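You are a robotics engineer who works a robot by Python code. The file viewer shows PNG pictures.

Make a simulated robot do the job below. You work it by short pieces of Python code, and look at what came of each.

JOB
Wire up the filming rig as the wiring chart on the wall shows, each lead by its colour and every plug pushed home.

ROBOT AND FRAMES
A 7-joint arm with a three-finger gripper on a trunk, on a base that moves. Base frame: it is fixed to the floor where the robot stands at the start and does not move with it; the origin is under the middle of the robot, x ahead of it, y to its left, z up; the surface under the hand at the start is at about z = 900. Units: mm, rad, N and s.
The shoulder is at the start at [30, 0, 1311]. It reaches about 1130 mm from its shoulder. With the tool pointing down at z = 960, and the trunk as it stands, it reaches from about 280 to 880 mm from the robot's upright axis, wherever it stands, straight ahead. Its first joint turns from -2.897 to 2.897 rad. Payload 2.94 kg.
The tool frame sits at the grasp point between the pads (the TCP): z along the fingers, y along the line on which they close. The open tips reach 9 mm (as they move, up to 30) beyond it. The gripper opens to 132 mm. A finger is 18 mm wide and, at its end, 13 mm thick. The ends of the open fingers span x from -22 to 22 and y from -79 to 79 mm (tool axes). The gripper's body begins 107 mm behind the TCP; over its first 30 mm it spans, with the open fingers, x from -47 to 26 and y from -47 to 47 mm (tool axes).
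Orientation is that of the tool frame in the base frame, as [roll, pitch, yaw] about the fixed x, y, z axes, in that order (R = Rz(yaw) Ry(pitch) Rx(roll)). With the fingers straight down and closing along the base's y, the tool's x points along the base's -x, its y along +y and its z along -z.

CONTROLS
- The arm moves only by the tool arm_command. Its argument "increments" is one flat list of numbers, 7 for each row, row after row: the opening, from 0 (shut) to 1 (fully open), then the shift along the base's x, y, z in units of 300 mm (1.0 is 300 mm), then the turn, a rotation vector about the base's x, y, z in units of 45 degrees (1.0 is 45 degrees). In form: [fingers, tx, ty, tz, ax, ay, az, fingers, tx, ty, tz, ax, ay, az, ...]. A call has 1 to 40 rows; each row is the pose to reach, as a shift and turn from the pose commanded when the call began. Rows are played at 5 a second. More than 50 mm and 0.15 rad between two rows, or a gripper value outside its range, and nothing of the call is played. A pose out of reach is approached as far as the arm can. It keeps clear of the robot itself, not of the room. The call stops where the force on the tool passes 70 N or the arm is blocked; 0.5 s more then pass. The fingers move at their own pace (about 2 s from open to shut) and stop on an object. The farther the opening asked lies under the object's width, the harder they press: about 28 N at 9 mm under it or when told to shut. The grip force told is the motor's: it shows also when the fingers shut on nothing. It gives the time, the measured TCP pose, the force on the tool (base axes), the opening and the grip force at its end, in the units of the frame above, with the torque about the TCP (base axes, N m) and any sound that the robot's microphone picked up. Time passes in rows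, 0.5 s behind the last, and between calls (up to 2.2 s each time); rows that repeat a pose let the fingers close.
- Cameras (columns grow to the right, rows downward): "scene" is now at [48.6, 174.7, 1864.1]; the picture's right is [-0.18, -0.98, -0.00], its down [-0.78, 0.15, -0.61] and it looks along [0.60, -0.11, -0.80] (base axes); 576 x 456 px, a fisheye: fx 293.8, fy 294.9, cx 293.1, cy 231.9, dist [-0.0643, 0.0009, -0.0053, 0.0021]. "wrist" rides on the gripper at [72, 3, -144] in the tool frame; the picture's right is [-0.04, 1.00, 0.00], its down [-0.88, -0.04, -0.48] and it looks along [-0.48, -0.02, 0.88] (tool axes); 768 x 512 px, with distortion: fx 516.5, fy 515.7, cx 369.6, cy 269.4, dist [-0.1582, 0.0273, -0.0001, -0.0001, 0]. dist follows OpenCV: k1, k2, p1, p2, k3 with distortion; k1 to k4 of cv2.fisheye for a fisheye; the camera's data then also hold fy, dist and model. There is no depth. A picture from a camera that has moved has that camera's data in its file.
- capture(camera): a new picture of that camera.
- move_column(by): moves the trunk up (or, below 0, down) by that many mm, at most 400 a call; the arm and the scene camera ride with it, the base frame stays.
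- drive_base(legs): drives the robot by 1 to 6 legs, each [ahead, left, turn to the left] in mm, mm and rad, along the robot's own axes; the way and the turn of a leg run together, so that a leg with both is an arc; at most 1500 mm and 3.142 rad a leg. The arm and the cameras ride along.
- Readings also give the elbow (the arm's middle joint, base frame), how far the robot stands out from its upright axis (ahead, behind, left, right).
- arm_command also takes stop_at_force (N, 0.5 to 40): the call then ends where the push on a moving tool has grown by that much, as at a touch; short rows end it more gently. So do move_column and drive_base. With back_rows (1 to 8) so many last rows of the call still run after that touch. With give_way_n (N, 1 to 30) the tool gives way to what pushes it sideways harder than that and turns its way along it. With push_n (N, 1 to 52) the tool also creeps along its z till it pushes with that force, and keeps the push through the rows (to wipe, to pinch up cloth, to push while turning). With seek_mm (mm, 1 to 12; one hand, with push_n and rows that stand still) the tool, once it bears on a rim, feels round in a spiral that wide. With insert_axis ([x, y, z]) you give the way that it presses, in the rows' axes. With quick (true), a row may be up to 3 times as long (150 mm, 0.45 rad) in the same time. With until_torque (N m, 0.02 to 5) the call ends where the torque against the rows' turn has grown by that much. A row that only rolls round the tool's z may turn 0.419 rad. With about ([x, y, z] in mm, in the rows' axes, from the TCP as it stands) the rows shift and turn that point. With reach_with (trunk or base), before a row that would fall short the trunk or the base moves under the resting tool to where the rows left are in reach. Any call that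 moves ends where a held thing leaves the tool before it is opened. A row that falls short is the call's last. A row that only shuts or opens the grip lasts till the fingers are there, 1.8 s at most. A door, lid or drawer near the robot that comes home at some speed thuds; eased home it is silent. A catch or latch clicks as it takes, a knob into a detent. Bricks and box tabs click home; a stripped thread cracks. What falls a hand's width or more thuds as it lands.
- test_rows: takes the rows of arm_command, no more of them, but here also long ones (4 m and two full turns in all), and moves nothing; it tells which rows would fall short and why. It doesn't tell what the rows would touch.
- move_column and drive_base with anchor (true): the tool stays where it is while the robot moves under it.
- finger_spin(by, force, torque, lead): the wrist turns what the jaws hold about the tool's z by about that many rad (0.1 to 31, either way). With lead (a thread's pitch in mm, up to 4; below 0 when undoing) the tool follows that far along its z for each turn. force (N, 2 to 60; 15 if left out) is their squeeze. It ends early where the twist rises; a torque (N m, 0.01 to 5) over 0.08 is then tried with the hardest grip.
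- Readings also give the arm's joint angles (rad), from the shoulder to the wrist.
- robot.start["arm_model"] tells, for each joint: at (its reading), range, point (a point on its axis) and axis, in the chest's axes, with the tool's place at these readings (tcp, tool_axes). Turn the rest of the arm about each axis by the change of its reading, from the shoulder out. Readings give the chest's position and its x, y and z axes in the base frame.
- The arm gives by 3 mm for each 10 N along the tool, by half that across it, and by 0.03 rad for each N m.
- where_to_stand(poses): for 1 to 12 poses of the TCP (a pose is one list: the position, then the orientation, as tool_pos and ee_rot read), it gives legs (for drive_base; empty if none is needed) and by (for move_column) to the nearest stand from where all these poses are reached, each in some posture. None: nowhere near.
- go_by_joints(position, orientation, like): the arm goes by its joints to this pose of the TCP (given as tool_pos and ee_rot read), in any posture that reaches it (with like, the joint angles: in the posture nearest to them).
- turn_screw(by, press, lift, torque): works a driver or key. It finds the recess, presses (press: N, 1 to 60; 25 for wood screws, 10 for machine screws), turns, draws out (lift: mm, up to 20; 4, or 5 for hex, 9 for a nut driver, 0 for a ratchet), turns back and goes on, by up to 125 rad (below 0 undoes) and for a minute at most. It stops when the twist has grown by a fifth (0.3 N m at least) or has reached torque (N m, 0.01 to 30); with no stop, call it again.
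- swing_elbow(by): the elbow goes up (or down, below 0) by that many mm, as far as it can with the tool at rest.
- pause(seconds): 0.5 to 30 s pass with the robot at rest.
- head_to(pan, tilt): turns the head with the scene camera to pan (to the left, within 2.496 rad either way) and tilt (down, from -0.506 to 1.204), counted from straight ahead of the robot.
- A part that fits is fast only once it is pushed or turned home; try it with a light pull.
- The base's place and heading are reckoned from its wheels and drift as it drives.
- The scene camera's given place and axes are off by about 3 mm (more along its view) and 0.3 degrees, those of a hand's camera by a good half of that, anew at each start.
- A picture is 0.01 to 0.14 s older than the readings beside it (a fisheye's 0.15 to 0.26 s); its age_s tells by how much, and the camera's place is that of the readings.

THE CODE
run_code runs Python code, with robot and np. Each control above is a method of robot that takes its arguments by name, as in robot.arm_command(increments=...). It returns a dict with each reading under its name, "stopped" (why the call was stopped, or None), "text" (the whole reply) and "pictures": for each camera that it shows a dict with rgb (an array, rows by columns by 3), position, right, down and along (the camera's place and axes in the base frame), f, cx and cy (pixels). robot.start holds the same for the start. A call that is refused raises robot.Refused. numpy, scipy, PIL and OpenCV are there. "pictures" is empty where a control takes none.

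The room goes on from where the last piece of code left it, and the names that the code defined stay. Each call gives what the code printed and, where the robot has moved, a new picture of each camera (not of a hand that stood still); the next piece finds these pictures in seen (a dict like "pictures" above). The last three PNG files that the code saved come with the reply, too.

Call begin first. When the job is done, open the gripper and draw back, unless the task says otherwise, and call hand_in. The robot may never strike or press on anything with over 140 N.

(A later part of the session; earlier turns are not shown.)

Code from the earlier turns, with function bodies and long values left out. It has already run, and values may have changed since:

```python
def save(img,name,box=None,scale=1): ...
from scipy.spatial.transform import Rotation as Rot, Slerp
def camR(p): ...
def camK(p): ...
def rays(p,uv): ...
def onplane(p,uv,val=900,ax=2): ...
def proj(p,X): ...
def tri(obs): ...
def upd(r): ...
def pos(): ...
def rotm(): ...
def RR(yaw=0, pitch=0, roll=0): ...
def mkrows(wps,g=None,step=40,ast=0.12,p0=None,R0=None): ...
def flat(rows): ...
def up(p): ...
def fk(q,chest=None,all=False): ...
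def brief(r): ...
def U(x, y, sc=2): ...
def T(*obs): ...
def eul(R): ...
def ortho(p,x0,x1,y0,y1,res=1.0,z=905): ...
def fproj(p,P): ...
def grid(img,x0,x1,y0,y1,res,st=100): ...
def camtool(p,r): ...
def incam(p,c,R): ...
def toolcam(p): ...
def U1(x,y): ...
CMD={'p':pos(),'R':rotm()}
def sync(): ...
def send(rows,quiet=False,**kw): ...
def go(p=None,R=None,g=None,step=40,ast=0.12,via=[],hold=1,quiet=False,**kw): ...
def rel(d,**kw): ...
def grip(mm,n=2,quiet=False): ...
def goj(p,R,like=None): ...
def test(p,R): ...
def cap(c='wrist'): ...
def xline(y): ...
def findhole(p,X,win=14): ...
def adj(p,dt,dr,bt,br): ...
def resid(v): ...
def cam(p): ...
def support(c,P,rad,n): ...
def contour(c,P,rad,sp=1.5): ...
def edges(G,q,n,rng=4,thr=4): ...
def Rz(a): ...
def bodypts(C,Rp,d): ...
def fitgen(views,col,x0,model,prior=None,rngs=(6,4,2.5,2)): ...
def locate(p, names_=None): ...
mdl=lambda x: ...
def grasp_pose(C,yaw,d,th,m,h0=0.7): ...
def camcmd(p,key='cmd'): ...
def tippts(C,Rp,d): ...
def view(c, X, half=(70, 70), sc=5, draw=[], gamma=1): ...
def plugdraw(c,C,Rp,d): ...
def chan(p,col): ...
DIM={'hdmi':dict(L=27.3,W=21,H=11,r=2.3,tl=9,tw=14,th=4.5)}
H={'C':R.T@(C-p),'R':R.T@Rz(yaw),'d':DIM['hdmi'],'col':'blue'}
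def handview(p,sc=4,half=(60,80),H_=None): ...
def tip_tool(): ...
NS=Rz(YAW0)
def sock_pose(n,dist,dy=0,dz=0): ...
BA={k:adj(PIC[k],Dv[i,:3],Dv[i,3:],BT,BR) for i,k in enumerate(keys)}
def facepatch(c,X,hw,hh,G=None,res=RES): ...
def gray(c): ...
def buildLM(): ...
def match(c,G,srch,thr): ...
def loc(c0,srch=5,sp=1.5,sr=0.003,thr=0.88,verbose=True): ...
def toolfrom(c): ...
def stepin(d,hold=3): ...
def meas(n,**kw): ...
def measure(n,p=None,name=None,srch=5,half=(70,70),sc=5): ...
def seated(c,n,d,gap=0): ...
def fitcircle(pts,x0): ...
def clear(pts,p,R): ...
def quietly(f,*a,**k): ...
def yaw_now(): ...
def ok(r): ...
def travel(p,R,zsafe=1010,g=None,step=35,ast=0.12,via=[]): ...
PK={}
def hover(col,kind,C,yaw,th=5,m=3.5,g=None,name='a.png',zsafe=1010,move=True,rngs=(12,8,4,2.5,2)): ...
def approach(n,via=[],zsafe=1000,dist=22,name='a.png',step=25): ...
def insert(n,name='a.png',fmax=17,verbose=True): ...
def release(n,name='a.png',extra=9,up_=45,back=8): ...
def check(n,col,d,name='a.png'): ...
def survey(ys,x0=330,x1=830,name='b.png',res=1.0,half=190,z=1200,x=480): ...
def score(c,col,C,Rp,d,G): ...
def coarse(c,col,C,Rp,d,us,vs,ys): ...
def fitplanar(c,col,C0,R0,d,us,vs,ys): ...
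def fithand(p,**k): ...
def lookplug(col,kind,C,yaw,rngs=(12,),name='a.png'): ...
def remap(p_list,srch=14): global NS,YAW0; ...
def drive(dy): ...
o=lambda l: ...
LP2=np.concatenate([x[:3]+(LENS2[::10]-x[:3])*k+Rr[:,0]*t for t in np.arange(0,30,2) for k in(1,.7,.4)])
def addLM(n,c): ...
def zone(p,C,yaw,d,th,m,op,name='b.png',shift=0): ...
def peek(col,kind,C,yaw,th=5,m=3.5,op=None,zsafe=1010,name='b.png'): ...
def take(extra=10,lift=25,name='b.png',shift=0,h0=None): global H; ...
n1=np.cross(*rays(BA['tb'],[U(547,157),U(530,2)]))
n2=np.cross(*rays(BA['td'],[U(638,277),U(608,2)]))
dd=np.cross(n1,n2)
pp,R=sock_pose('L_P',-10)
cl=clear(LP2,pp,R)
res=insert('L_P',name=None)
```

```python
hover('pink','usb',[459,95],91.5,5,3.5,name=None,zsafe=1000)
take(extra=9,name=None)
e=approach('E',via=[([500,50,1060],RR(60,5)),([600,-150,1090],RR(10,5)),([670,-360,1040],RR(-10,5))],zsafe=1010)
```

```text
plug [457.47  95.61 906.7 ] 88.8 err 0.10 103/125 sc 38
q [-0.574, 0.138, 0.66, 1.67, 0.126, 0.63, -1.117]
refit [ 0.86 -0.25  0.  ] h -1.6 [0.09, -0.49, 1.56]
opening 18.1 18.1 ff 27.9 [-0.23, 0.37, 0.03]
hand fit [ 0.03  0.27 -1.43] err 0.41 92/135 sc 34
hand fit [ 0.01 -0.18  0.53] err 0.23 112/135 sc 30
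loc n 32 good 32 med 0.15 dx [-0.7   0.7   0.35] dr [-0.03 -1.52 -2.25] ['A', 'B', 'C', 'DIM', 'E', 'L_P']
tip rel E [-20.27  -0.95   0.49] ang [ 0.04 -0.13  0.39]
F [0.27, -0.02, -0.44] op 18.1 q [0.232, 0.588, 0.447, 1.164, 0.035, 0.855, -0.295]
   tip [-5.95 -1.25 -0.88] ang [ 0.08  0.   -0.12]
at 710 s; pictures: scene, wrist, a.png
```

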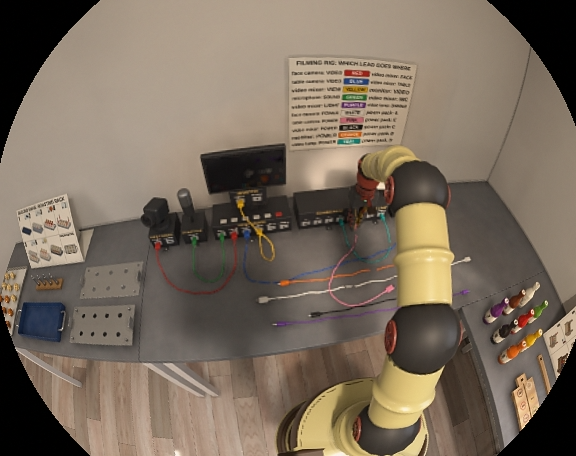

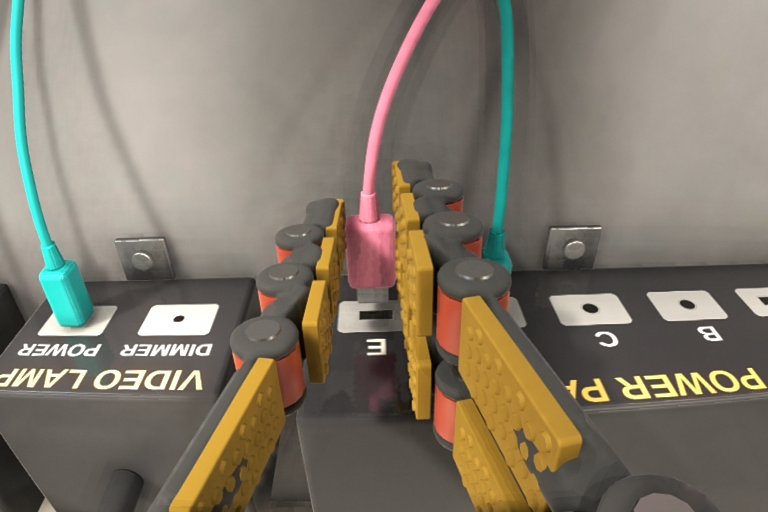

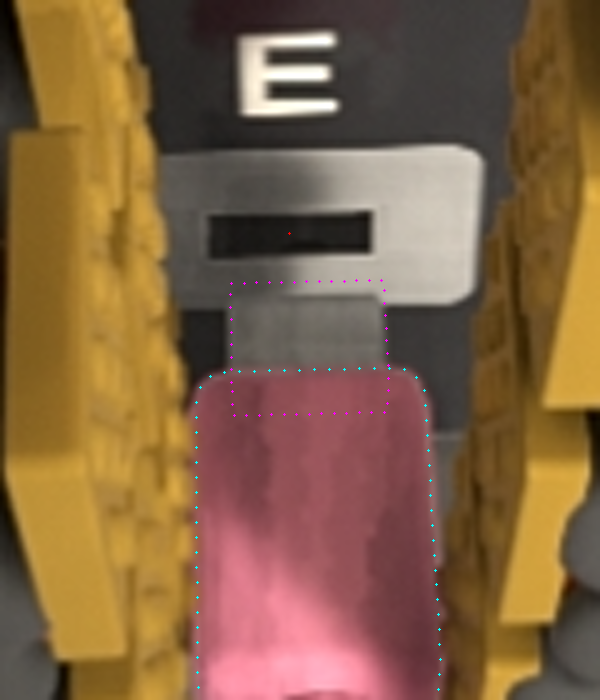

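```python
DIM['usb'].update(tl=9,W=17.8)
res=insert('E',name=None)
if res=='home':
    release('E',extra=8);survey([-450],half=300)
```

```text
x-4.9 y0.3 z0.1 F-0,-0,0 | x-2.4 y0.6 z-0.2 F-0,0,-0 | x-1.2 y0.2 z-0.2 F-0,0,-0 | x0.0 y-0.2 z-0.0 F0,0,-1 | x0.7 y-0.1 z-0.4 F-0,0,-1 | x2.0 y-0.1 z-0.4 F-2,0,-0 | x2.5 y0.0 z-0.4 F-3,-0,-1 | x3.3 y-0.0 z-0.4 F-5,-0,1 | x4.2 y-0.0 z-0.5 F-7,0,3 | x4.6 y0.0 z-0.5 F-8,-0,2 | x4.7 y0.0 z-0.5 F-9,-0,2 | x5.8 y0.0 z-0.4 F-12,0,0 | x8.8 y-0.1 z-0.5 F-8,0,-1 snap | x9.5 y-0.1 z-0.6 F-9,0,-1 | x9.5 y-0.1 z-0.6 F-12,0,0 | x9.6 y-0.1 z-0.6 F-14,0,2
E home ['snap'] e [ 9.55 -0.13 -0.6 ]
F [-0.22, 0.17, 0.2]
E pink gap [0.26] [np.float64(0.7781047873065746), 47, 111] lm 25
at 735 s; pictures: scene, wrist, a.png, b.png
```

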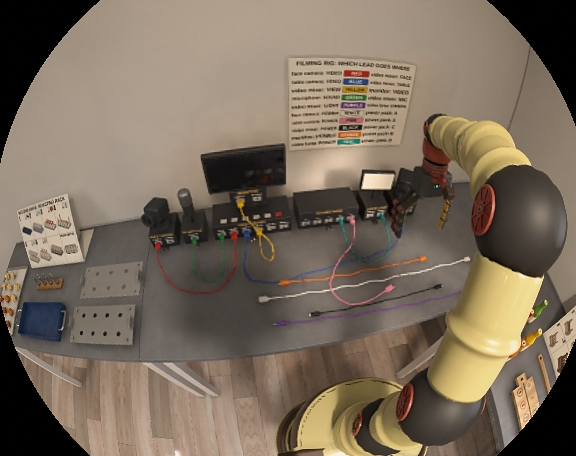

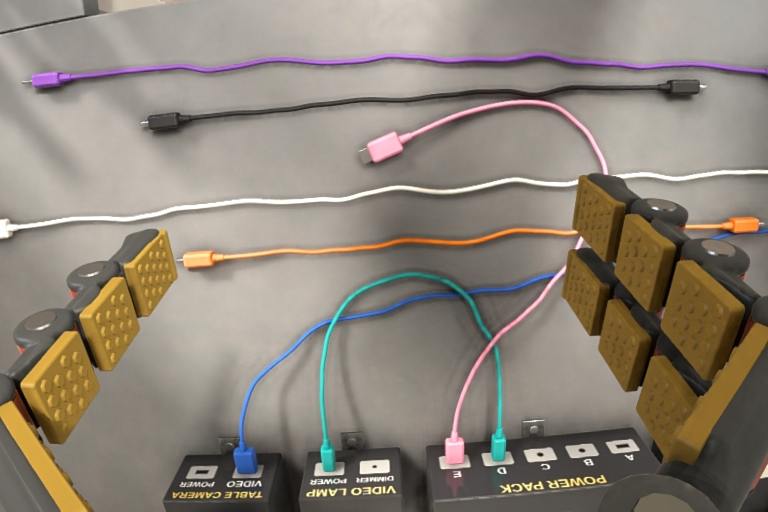

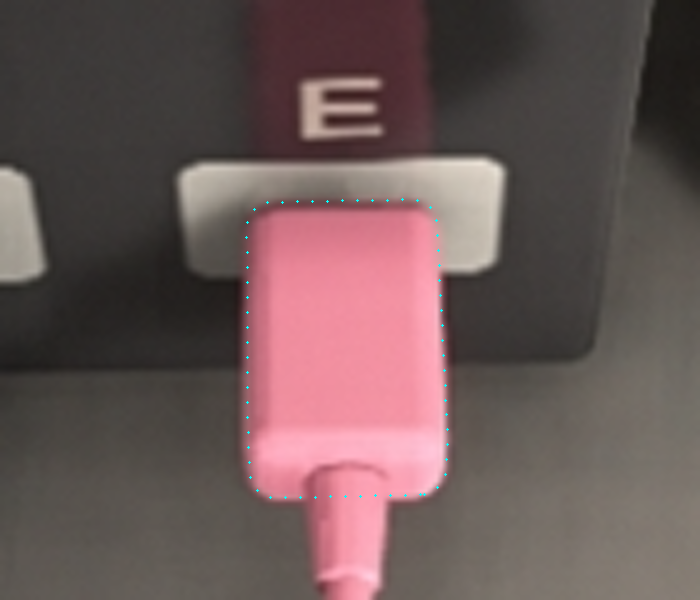

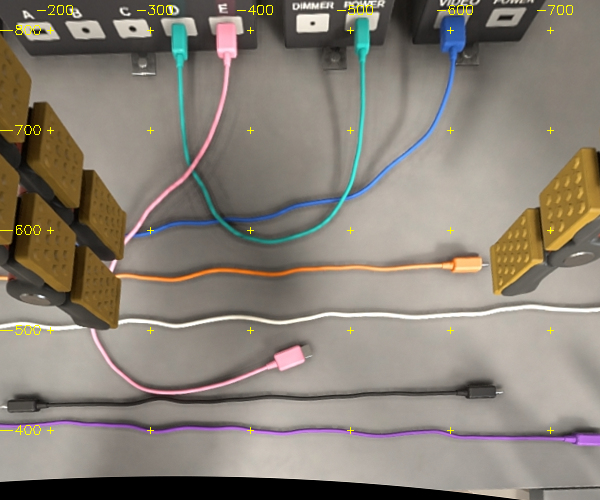

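```python
hover('pink','usb',[472,-440],-67,10.5,4,name=None,zsafe=1000)
take(extra=8,name=None)
e=approach('TC_P',via=[([540,-520,1040],RR(-55,10.5)),([650,-640,1020],RR(-25,10.5))],zsafe=1000,name=None)
res=insert('TC_P',name=None)
if res=='home': release('TC_P',back=25,extra=8);survey([-150,-550],half=230)
```

```text
plug [ 471.79 -437.59  906.7 ] -69.8 err 0.37 74/111 sc 31
q [0.361, -0.028, 0.744, 1.822, -0.281, 0.49, 1.049]
refit [0.23 1.45 0.  ] h -1.6 [-0.1, -0.4, 1.35]
opening 18.0 18.0 ff 28.2 [-0.46, 0.43, 0.1]
hand fit [ 2.75 -0.21 -1.99] err 0.34 91/126 sc 29
hand fit [-0.18  0.09  1.14] err 0.24 98/131 sc 29
loc n 15 good 15 med 0.11 dx [-0.59 -0.1   1.02] dr [-0.39  0.81  0.77] ['DIM', 'L_P', 'TC_P']
tip rel TC_P [-20.96  -1.92  -0.09] ang [ 0.08 -0.13  0.93]
F [0.34, -0.1, 0.11] op 18.0 q [0.571, 0.836, 0.325, 0.867, 0.133, 0.965, -0.686]
   tip [-5.85  1.05  0.4 ] ang [0.16 0.04 0.39]
x-3.3 y0.8 z0.0 F-0,0,0 | x-0.7 y0.4 z-0.4 F0,0,-0 | x-0.1 y0.3 z0.1 F0,0,-0 | x1.5 y0.1 z-0.5 F-0,0,-0 | x1.5 y0.1 z-0.5 F-0,0,-1 | x2.5 y-0.8 z-0.4 F-2,-0,-2 | x3.6 y-0.7 z-0.5 F-5,1,-0 | x4.9 y-0.4 z-0.6 F-8,2,0 | x5.3 y-0.4 z-0.6 F-9,2,1 | x5.8 y-0.4 z-0.6 F-10,1,0 | x6.1 y-0.4 z-0.5 F-11,-0,0 | x9.2 y-0.1 z-0.6 F-9,-1,-0 snap | x10.3 y-0.1 z-0.7 F-9,0,1 | x10.3 y-0.1 z-0.7 F-10,-1,1 | x10.3 y-0.1 z-0.7 F-15,1,2
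TC_P home ['snap'] e [10.29 -0.13 -0.68]
F [-0.37, -0.02, 0.21]
TC_P pink gap [0.06] [np.float64(0.5780751846689469), 52, 102] lm 26
at 790 s; pictures: scene, wrist, a.png, b.png
```

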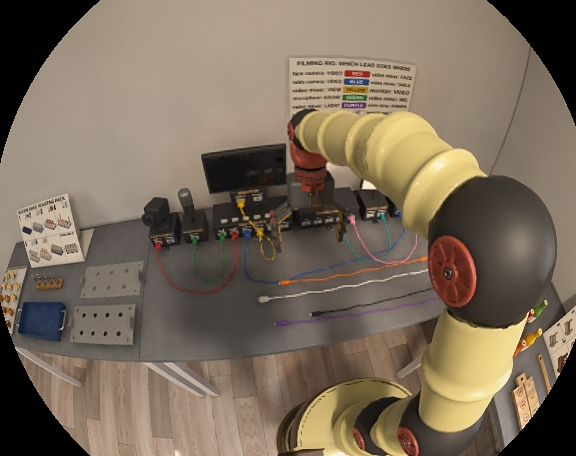

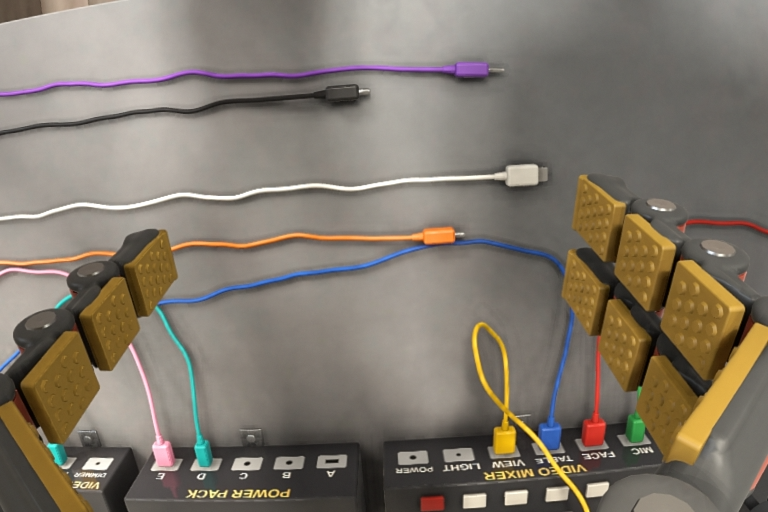

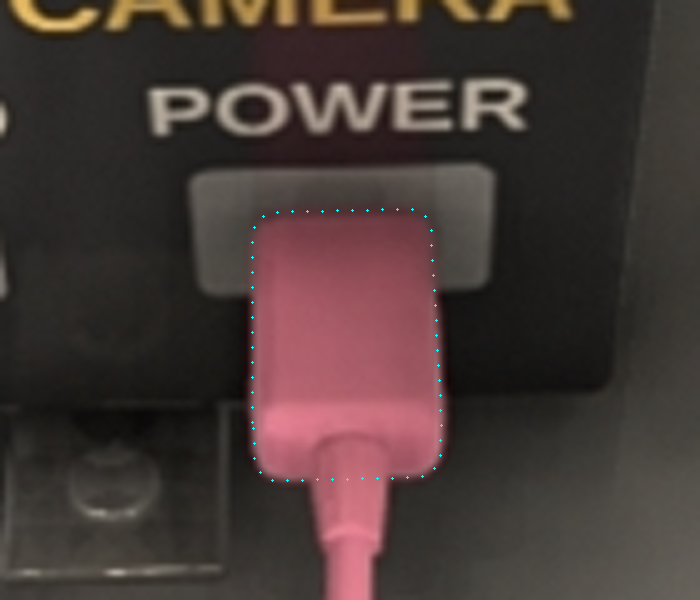

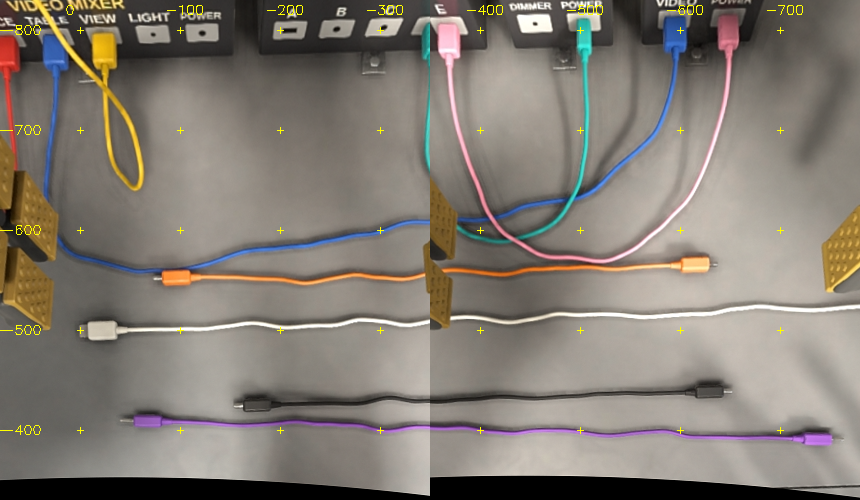

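```python
hover('purple','jack',[390,-738],-91,5,3.5,name=None,zsafe=1060)
take(extra=9,name=None)
e=approach('DIM',via=[([430,-700,1060],RR(-70,5)),([560,-560,1080],RR(-20,5)),([660,-470,1040],RR(0,5))],zsafe=1010)
```

```text
plug [ 390.76 -733.85  907.  ] -92.5 err 0.16 95/107 sc 50
q [0.925, 0.321, 0.588, 1.452, -0.084, 0.709, 0.728]
refit [ 1.7  -1.05  0.  ] h -2.2 [-0.18, -0.08, 1.52]
opening 11.6 11.6 ff 28.0 [-0.22, 0.31, -0.07]
hand fit [ 2.6  -0.08 -1.68] err 0.36 82/115 sc 56
hand fit [-0.38  0.09  0.61] err 0.28 91/114 sc 41
loc n 23 good 23 med 0.13 dx [-0.68  0.88  1.29] dr [-1.76 -1.56 -1.15] ['C', 'D', 'DIM', 'E', 'L_P', 'TC_V']
tip rel DIM [-21.6   -1.94   0.68] ang [ 0.14 -0.07  0.22]
F [-0.06, 0.36, -0.48] op 11.6 q [0.34, 0.635, 0.428, 1.1, 0.038, 0.895, -0.412]
   tip [-5.97  0.48  0.07] ang [-0.28  0.18  0.27]
at 822 s; pictures: scene, wrist, a.png
```

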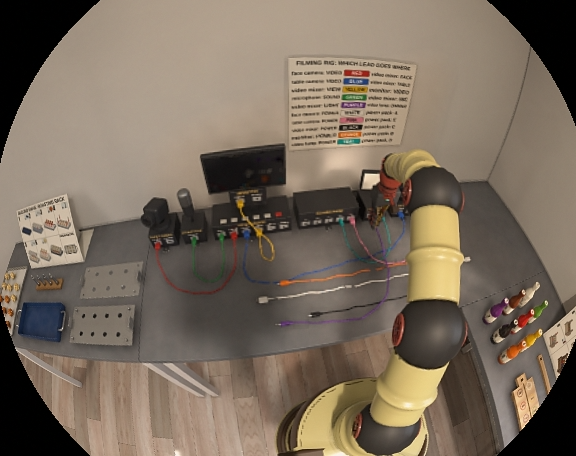

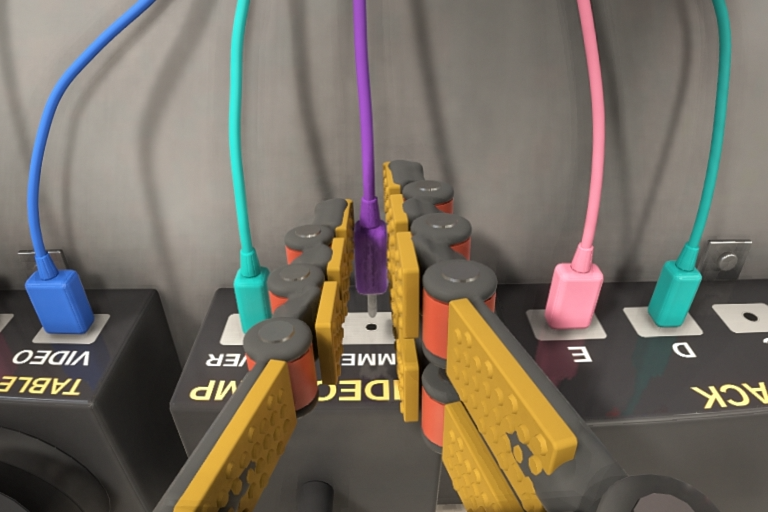

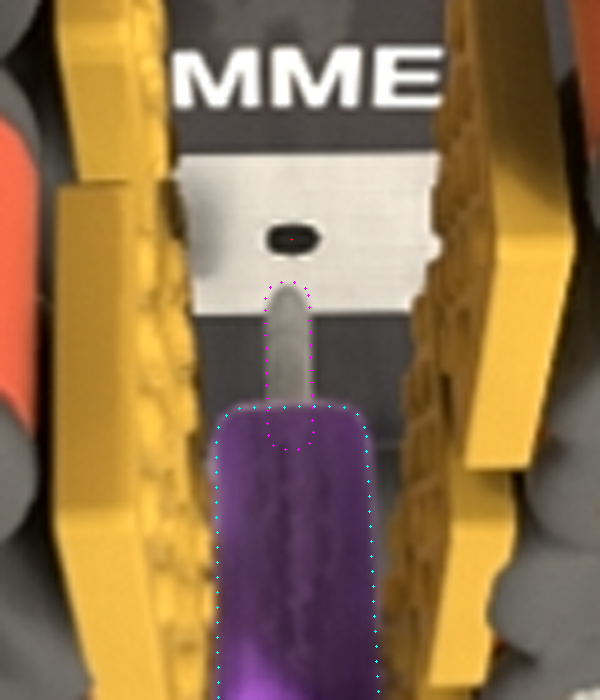

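```python
res=insert('DIM',name=None)
if res=='home': release('DIM',back=15);survey([-120],half=230)
```

```text
x-3.6 y0.4 z-1.0 F-0,-0,-0 | x-1.3 y1.2 z-0.1 F-0,-0,-0 | x-0.6 y0.3 z-0.3 F0,0,-0 | x-0.2 y0.5 z-0.3 F0,-0,-0 | x1.9 y0.4 z-0.5 F0,-0,-0 | x2.6 y0.3 z-1.1 F-2,-0,-1 | x4.7 y-0.0 z-1.9 F-1,-0,-2 | x5.6 y-0.0 z-1.9 F-3,-0,-2 | x9.0 y-0.1 z-2.0 F-4,1,-0 | x9.6 y-0.1 z-2.0 F-7,1,1 | x10.0 y-0.1 z-2.0 F-8,1,1 | x10.5 y-0.0 z-2.0 F-10,1,1 | x11.1 y-0.0 z-2.0 F-11,-0,0 | x11.3 y-0.0 z-2.0 F-12,0,-0 | x14.4 y-0.0 z-2.0 F-8,-0,-1 snap | x15.3 y-0.0 z-2.1 F-10,-0,-1 | x15.3 y-0.0 z-2.1 F-12,1,0 | x15.3 y-0.0 z-2.1 F-16,0,1
DIM home ['snap'] e [15.26 -0.03 -2.13]
F [0.11, -0.2, 0.1]
DIM purple gap [0.17] [np.float64(0.4060151605948477), 60, 92] lm 30
at 850 s; pictures: scene, wrist, a.png, b.png
```

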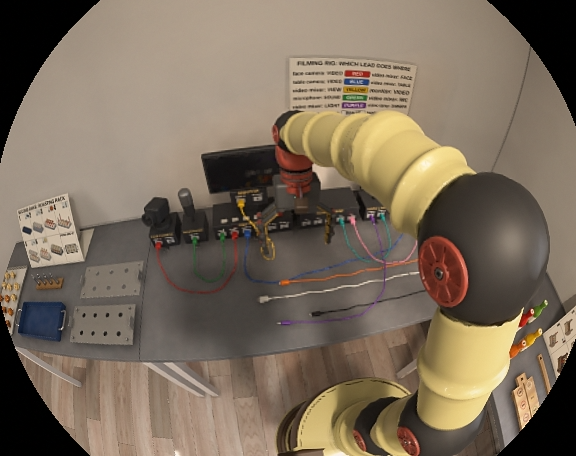

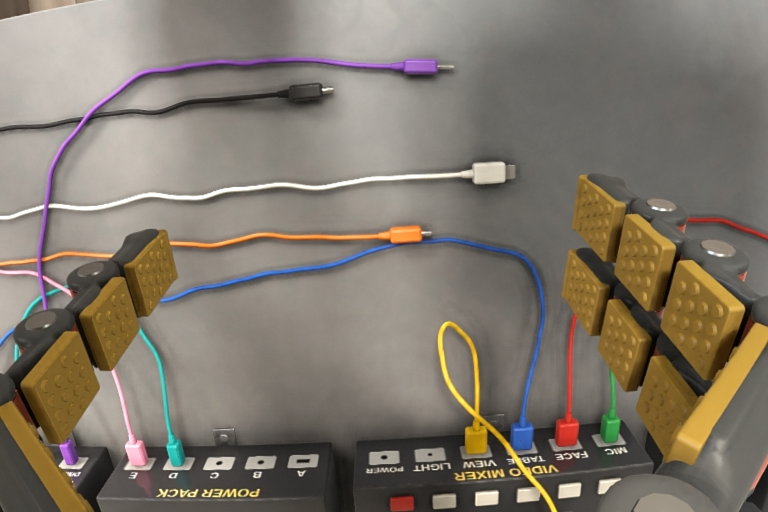

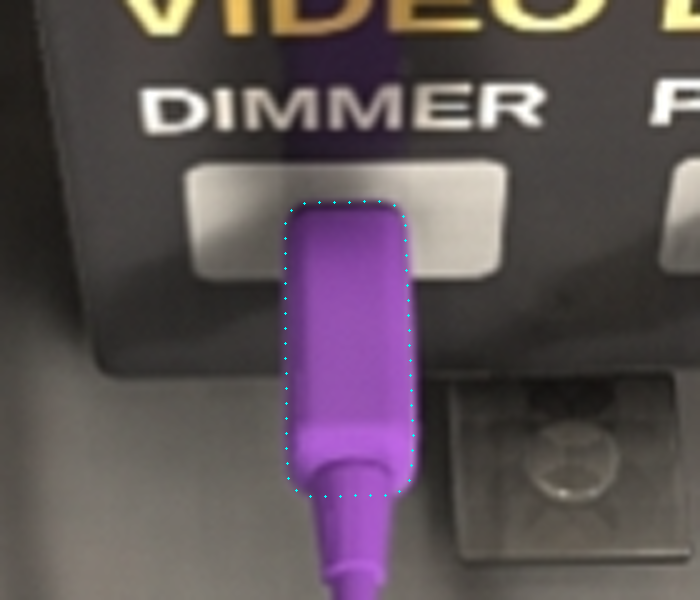

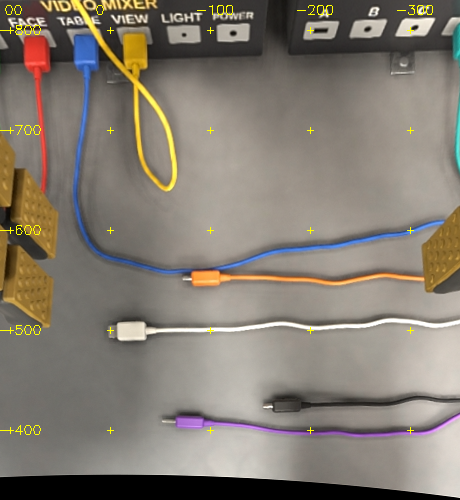

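```python
def approach(n,via=[],zsafe=1000,dist=22,name='a.png',step=25,side=0):
    p,R=sock_pose(n,dist)
    if side:
        travel(p-NS[:,0]*5+NS[:,1]*side+[0,0,8],R,zsafe=max(zsafe,p[2]+25),via=via,step=step,ast=0.1)
        ok(go(p,R,step=6,hold=3,quiet=True))
    else:
        travel(p-NS[:,0]*15+[0,0,25],R,zsafe=max(zsafe,p[2]+25),via=via,step=step,ast=0.1)
        ok(go(p,R,step=15,hold=3,quiet=True))
    pc=cap();H['C'],H['R']=fithand(pc)
    e,ang,c,_=measure(n,pc,srch=6)
    if np.isnan(e[0]) or np.abs(e[1:]).max()>6: raise RuntimeError('not located')
    dR=Rot.from_rotvec(-np.radians(NS@ang)).as_matrix()
    tp=CMD['p']+CMD['R']@tip_tool()+NS@np.array([-5-e[0],-e[1],-e[2]]);Rn=dR@CMD['R']
    r=ok(go(tp-Rn@tip_tool(),Rn,step=5,hold=3,quiet=True));print('F',r['mean force'],'op',r['opening'],'q',r['joint angles'])
    e,ang,c,_=meas(n,name=name,sc=5,half=(60,70));print()
    return e
hover('purple','jack',[408,-80],88,5,3.5,name=None,zsafe=1040)
take(extra=9,name=None)
e=approach('LIGHT',via=[([430,-90,1110],RR(80,5)),([580,-130,1120],RR(35,5)),([680,-120,1060],RR(5,5))],zsafe=1040,side=-32)
```

```text
plug [407.78 -77.91 907.  ] 86.5 err 0.21 94/106 sc 45
q [-0.271, -0.134, 0.756, 1.962, 0.161, 0.536, -1.4]
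refit [-0.85 -0.23  0.  ] h -2.2 [-0.23, 2.21, 3.43]
opening 12.0 12.0 ff 28.0 [-0.02, -0.22, 0.16]
hand fit [ 1.28  0.17 -1.91] err 0.26 87/115 sc 48
hand fit [-0.12 -0.2   1.7 ] err 0.31 86/114 sc 43
loc n 19 good 19 med 0.14 dx [-0.61  1.53 -0.63] dr [-2.35  0.34 -3.44] ['A', 'B', 'FACE', 'LIGHT', 'MX_P', 'TABLE']
tip rel LIGHT [-21.47  -1.1   -0.1 ] ang [-0.32 -0.07  1.7 ]
F [0.0, -0.01, -0.23] op 12.0 q [-0.209, 0.539, 0.471, 1.215, -0.009, 0.824, 0.185]
   tip [-6.    0.61  0.19] ang [ 0.43  0.12 -0.1 ]
at 881 s; pictures: scene, wrist, a.png
```

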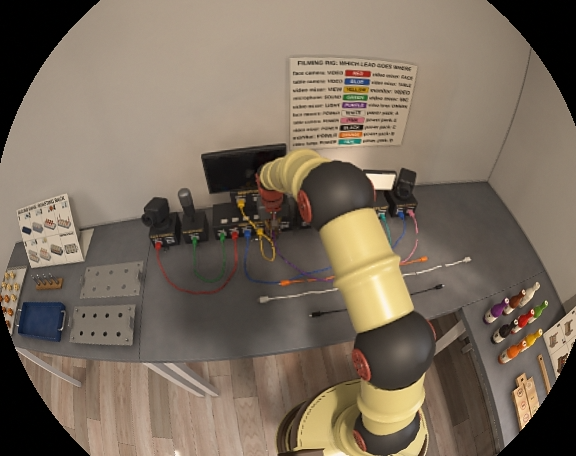

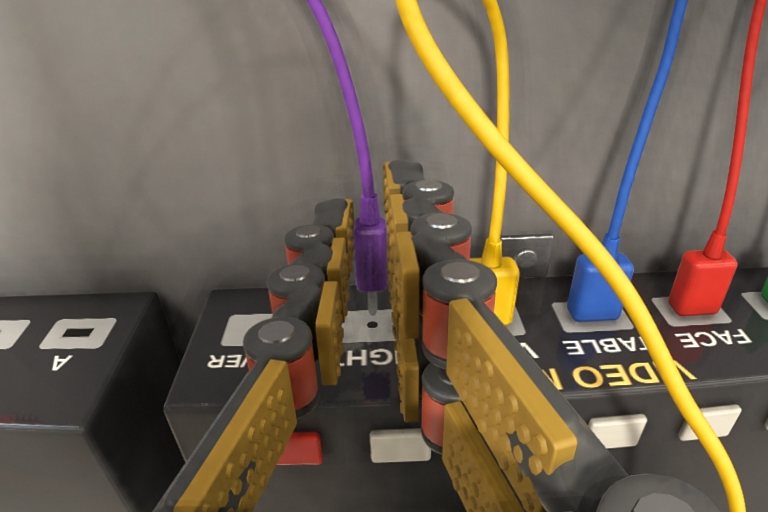

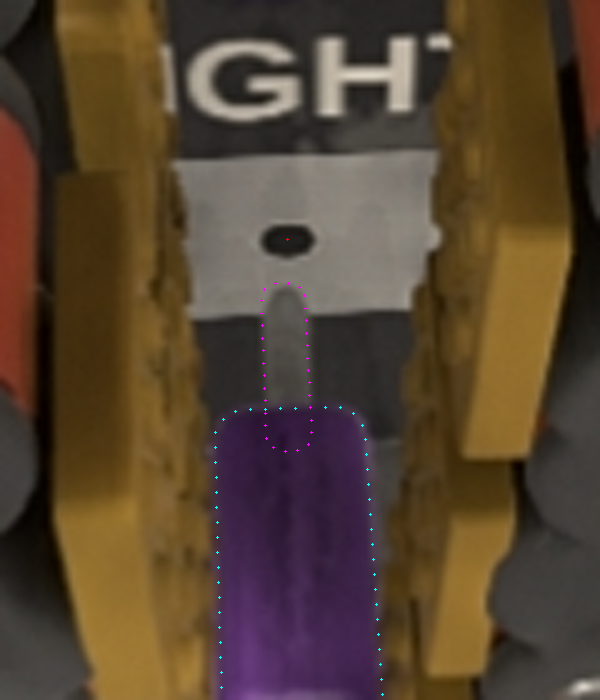

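```python
def release(n,name='a.png',extra=9,up_=45,back=8,g=60,side=0):
    for i in range(8):
        r=ok(rel(-NS[:,0]*1.5,hold=3,quiet=True))
        if r['mean force'][0]>-3:break
    d=H['d'];r=grip(d['W']+extra,3,quiet=True)
    r=ok(rel(-NS[:,0]*back+[0,0,up_],step=12,hold=2,quiet=True));print('F',r['mean force'])
    ok(go(CMD['p']-NS[:,0]*8+NS[:,1]*side,None,g=g,hold=2,quiet=True))
    return check(n,H['col'],d,name)
AIM=np.array([0,0.1,-1.0])
res=insert('LIGHT',name=None)
AIM=np.array([0,0.1,-0.6])
if res=='home':
    release('LIGHT',back=5,g=40,side=-6);ok(rel([0,-40,70],quiet=True));survey([-170,-560],half=200)
```

```text
x-3.9 y0.4 z0.2 F-0,-0,0 | x-1.7 y0.5 z-0.6 F0,-0,-0 | x0.4 y0.3 z-0.6 F-0,-0,-0 | x1.5 y0.2 z-0.7 F0,0,-0 | x2.7 y0.3 z-1.2 F-1,0,-0 | x4.6 y0.3 z-1.8 F-2,-0,-1 | x5.8 y0.3 z-1.8 F-4,0,-1 | x8.9 y0.3 z-1.8 F-4,1,0 | x8.9 y0.3 z-1.8 F-5,1,1 | x9.5 y0.3 z-1.8 F-7,1,1 | x10.3 y0.3 z-1.9 F-9,-0,2 | x10.8 y0.3 z-1.9 F-11,-1,2 | x13.5 y0.3 z-1.9 F-9,-1,-0 | x14.3 y0.2 z-1.9 F-9,0,-1 snap | x15.1 y0.2 z-1.9 F-10,1,1 | x15.1 y0.2 z-2.0 F-12,1,2 | x15.1 y0.2 z-2.2 F-16,-0,4
LIGHT home ['snap'] e [15.11  0.24 -2.15]
F [-0.04, -0.4, 0.27]
LIGHT purple gap [0.29] [np.float64(0.4996887414331468), 53, 95] lm 23
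at 911 s; pictures: scene, wrist, a.png, b.png
```

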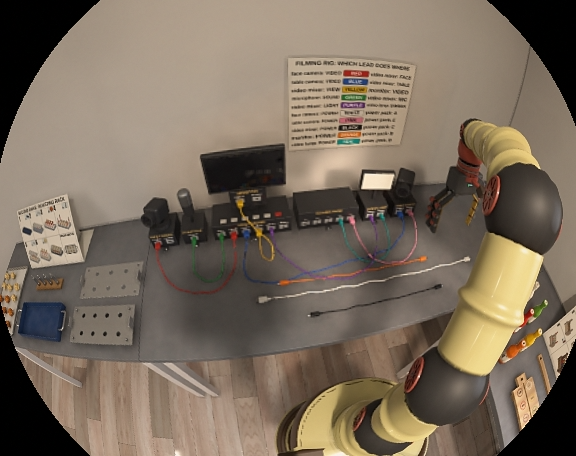

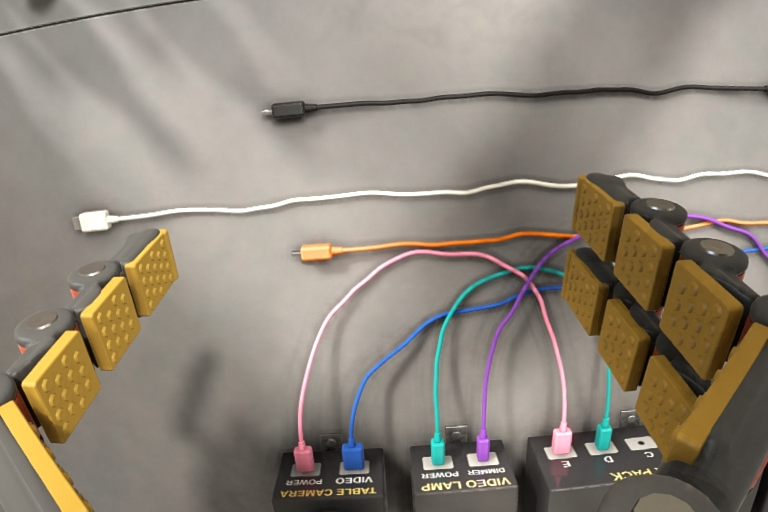

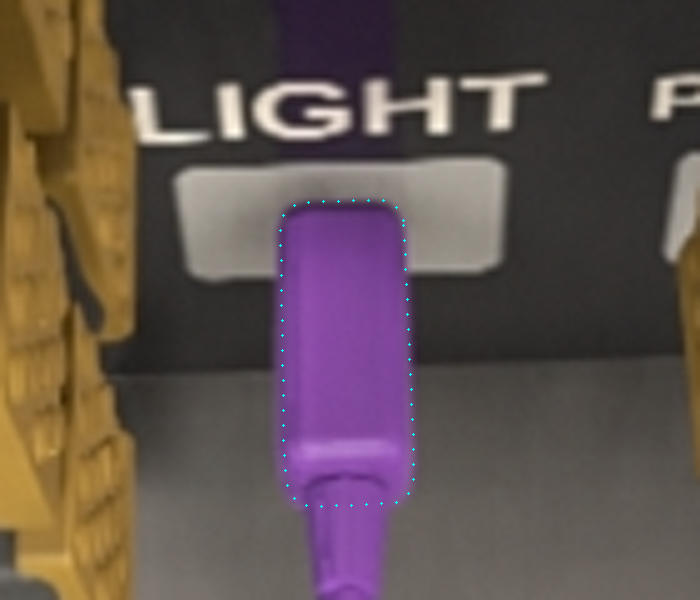

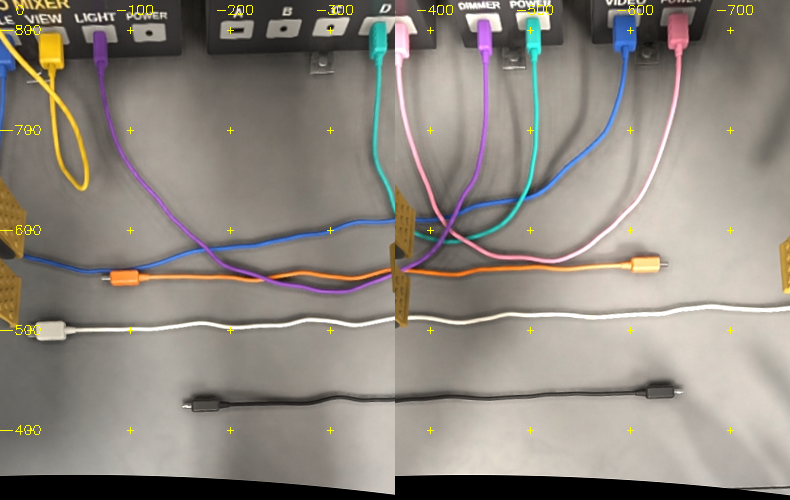

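```python
hover('black','dc',[438,-629],-88,5,3.5,name=None,zsafe=1040)
take(extra=9,name='b.png')
_fh=fithand
def fithand(p,**k):
    C,R=_fh(p)
    if H['col'] in('black','white') and H.get('fitted') and np.linalg.norm(C-H['C'])>0.7: print('refit ignored');return H['C'],H['R']
    H['fitted']=True
    return C,R
H['fitted']=True
e=approach('C',via=[([460,-600,1060],RR(-70,5)),([570,-420,1080],RR(-20,5)),([660,-300,1040],RR(0,5))],zsafe=1010)
```

```text
plug [ 438.58 -627.6   907.8 ] -99.0 err 0.69 33/73 sc 28
q [0.737, 0.216, 0.627, 1.583, -0.098, 0.656, 0.878]
refit [3.38 2.62 0.  ] h -2.2 [-0.28, -0.1, 2.09]
opening 12.6 12.6 ff 28.2 [-0.27, -0.06, -0.14]
hand fit [0.91 0.15 0.03] err 0.52 66/118 sc 65
hand fit [-0.21  0.21  0.03] err 0.90 45/117 sc 51
loc n 15 good 15 med 0.15 dx [ 0.05 -1.14 -0.09] dr [ 0.14 -1.71 -0.71] ['A', 'C', 'D', 'DIM', 'E', 'MX_P']
tip rel C [-21.27   0.35   0.87] ang [ 0.01 -0.18 -0.28]
F [0.05, -0.09, -0.25] op 13.2 q [0.106, 0.541, 0.473, 1.213, 0.017, 0.824, -0.147]
   tip [-4.8  -1.1   0.12] ang [ 0.01 -0.04  0.24]
at 941 s; pictures: scene, wrist, b.png, a.png
```

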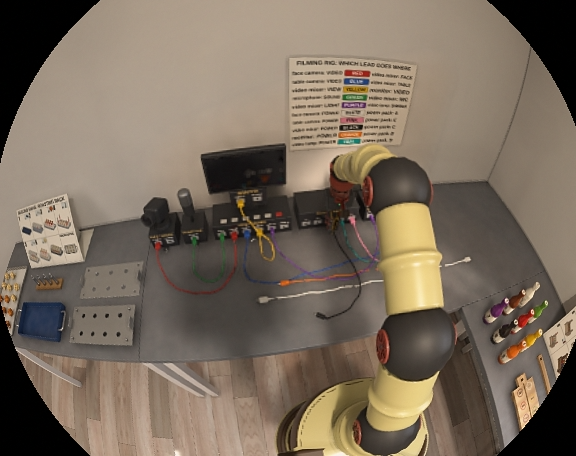

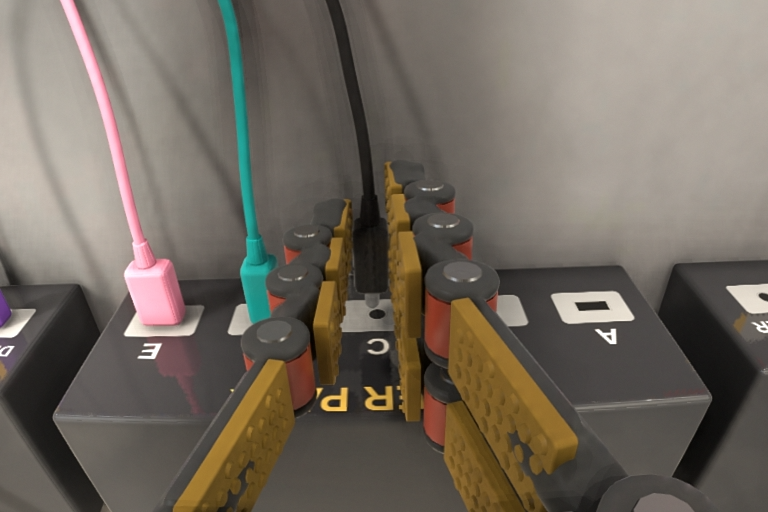

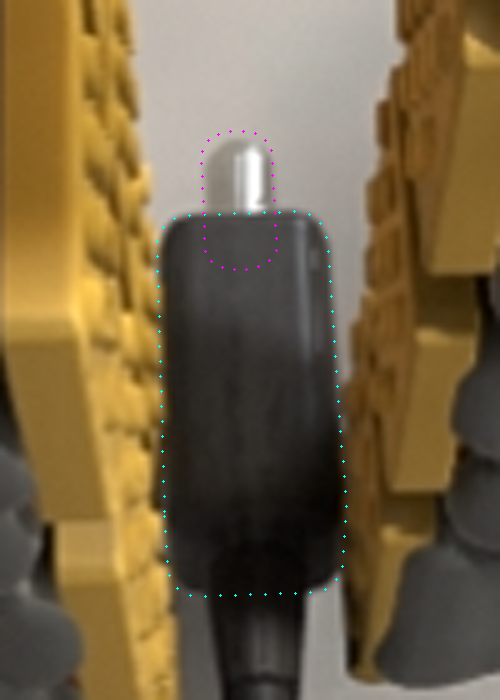

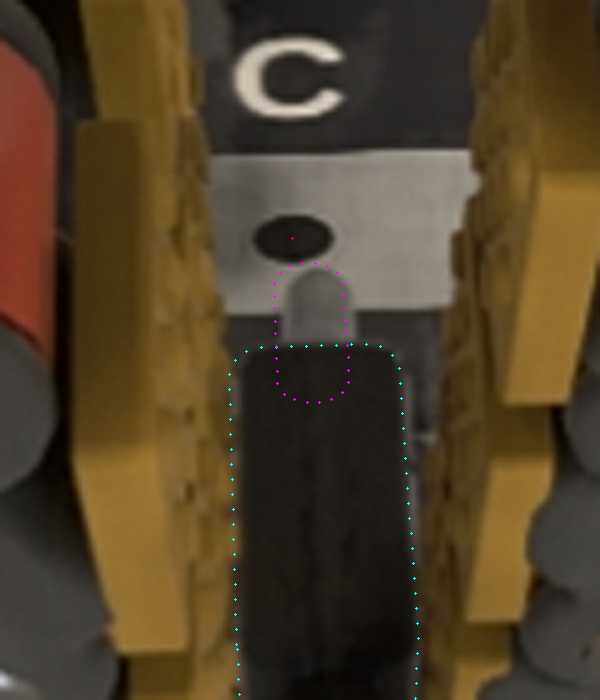

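```python
H['C']=H['C']+[0,-0.55,0]
res=insert('C',name=None)
if res=='home': release('C');survey([-200],half=230)
```

```text
x-2.7 y0.1 z-0.5 F0,0,-0 | x-1.5 y0.4 z-0.3 F-0,-0,-0 | x-1.5 y-0.1 z-1.1 F0,0,0 | x0.3 y-0.4 z-0.6 F0,-0,-0 | x1.3 y0.1 z-1.4 F-1,-0,-0 | x1.9 y0.2 z-1.4 F-2,0,-0 | x2.8 y0.2 z-1.4 F-3,0,-0 | x3.4 y0.2 z-1.4 F-5,2,0 | x3.9 y0.2 z-1.4 F-5,-0,-1 | x4.7 y0.2 z-1.4 F-7,0,0 | x5.5 y0.2 z-1.4 F-10,2,1 | x6.0 y0.2 z-1.4 F-11,1,1 | x8.7 y0.1 z-1.5 F-9,1,1 snap | x9.6 y0.1 z-1.5 F-9,1,0 | x10.0 y0.1 z-1.5 F-10,1,1 | x10.1 y0.1 z-1.6 F-14,1,1
C home ['snap'] e [10.05  0.09 -1.55]
F [-0.43, 0.16, 0.23]
C black gap [0.46] [np.float64(0.5897520233011164), 49, 97] lm 19
at 967 s; pictures: scene, wrist, a.png, b.png
```

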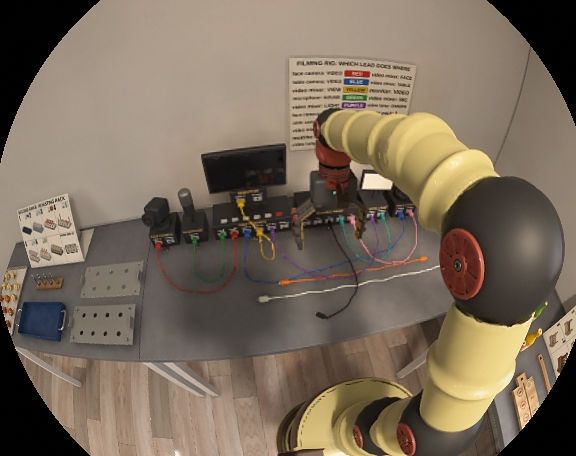

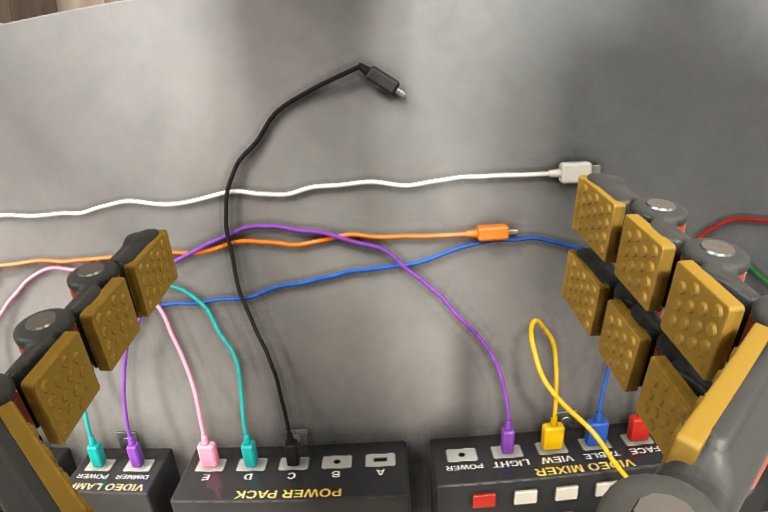

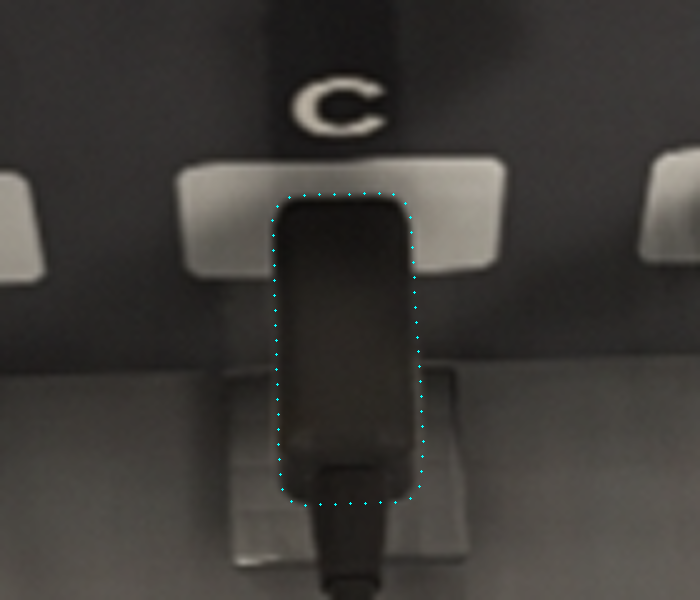

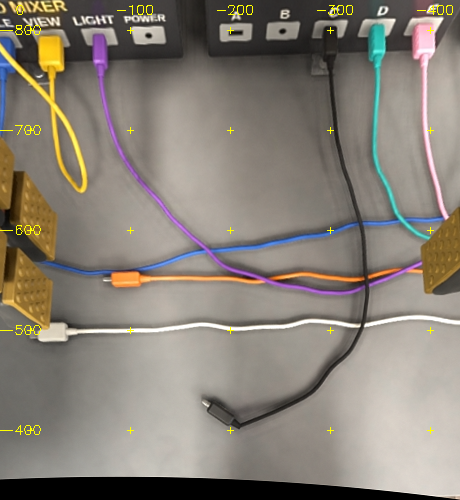

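```python
hover('black','dc',[419,-189],48,5,3.5,name='a.png',zsafe=1040,rngs=(7,))
```

```text
plug [ 417.1  -188.28  907.8 ] 58.0 err 0.72 38/81 sc 23
q [-0.016, -0.192, 0.768, 2.033, 0.14, 0.475, -0.941]
at 971 s; pictures: scene, wrist, a.png
```

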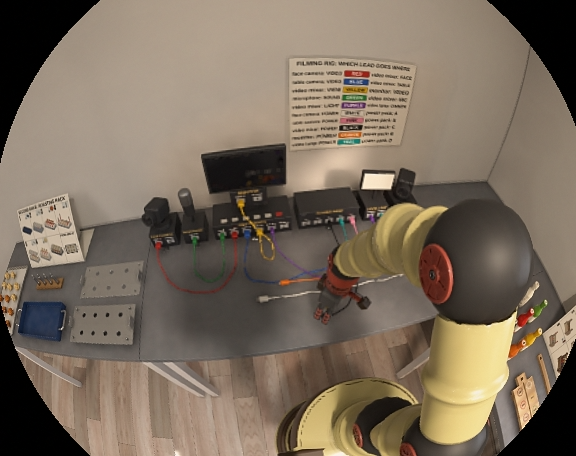

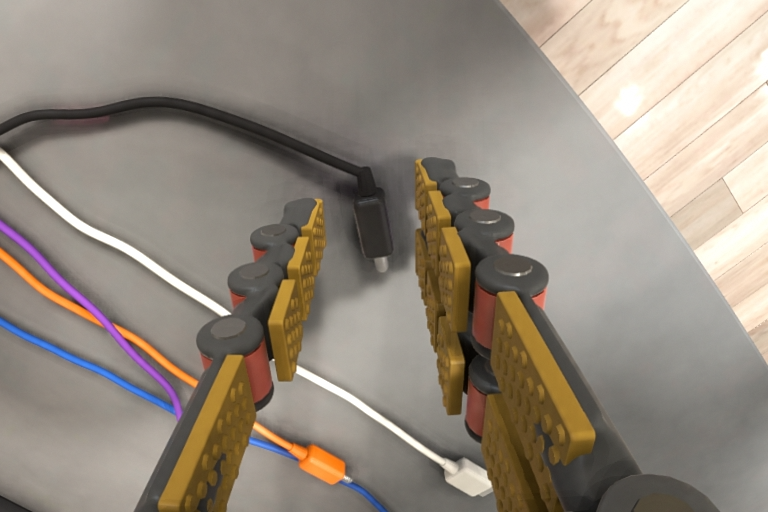

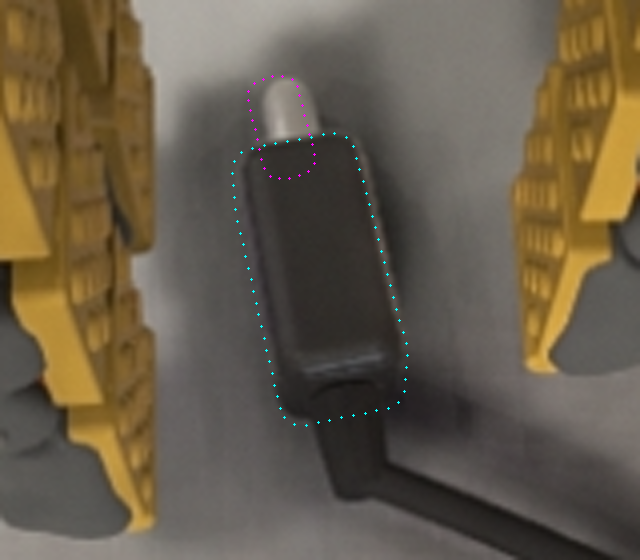

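```python
PK['yaw']=57.
_lp=lookplug
def lookplug(col,kind,C,yaw,rngs=(12,),name='a.png'):
    if col=='black' and rngs==(5,): return np.array(C),yaw,None
    return _lp(col,kind,C,yaw,rngs=rngs,name=name)
take(extra=11,name='b.png')
e=approach('MX_P',via=[([450,-190,1070],RR(50,5)),([600,-150,1080],RR(20,5)),([670,-135,1040],RR(2,5))],zsafe=1010)
```

```text
refit [0. 0. 0.] h -2.2 [0.47, 0.25, 3.32]
opening 12.9 12.9 ff 28.5 [0.11, 0.36, 0.08]
hand fit [ 0.69 -0.16 -0.03] err 0.49 64/120 sc 59
hand fit [-0.1   0.51 -0.04] err 0.71 54/122 sc 59
loc n 28 good 28 med 0.18 dx [ 1.19  0.13 -0.59] dr [-0.99 -2.14 -2.91] ['A', 'B', 'C', 'MX_P', 'TABLE', 'VIEW']
tip rel MX_P [-21.25  -0.29  -0.39] ang [ 0.08 -0.08  0.04]
F [0.05, 0.38, -0.16] op 12.9 q [-0.141, 0.536, 0.478, 1.211, -0.01, 0.826, 0.127]
   tip [-4.91 -1.14  0.99] ang [-0.   -0.   -0.44]
at 994 s; pictures: scene, wrist, b.png, a.png
```

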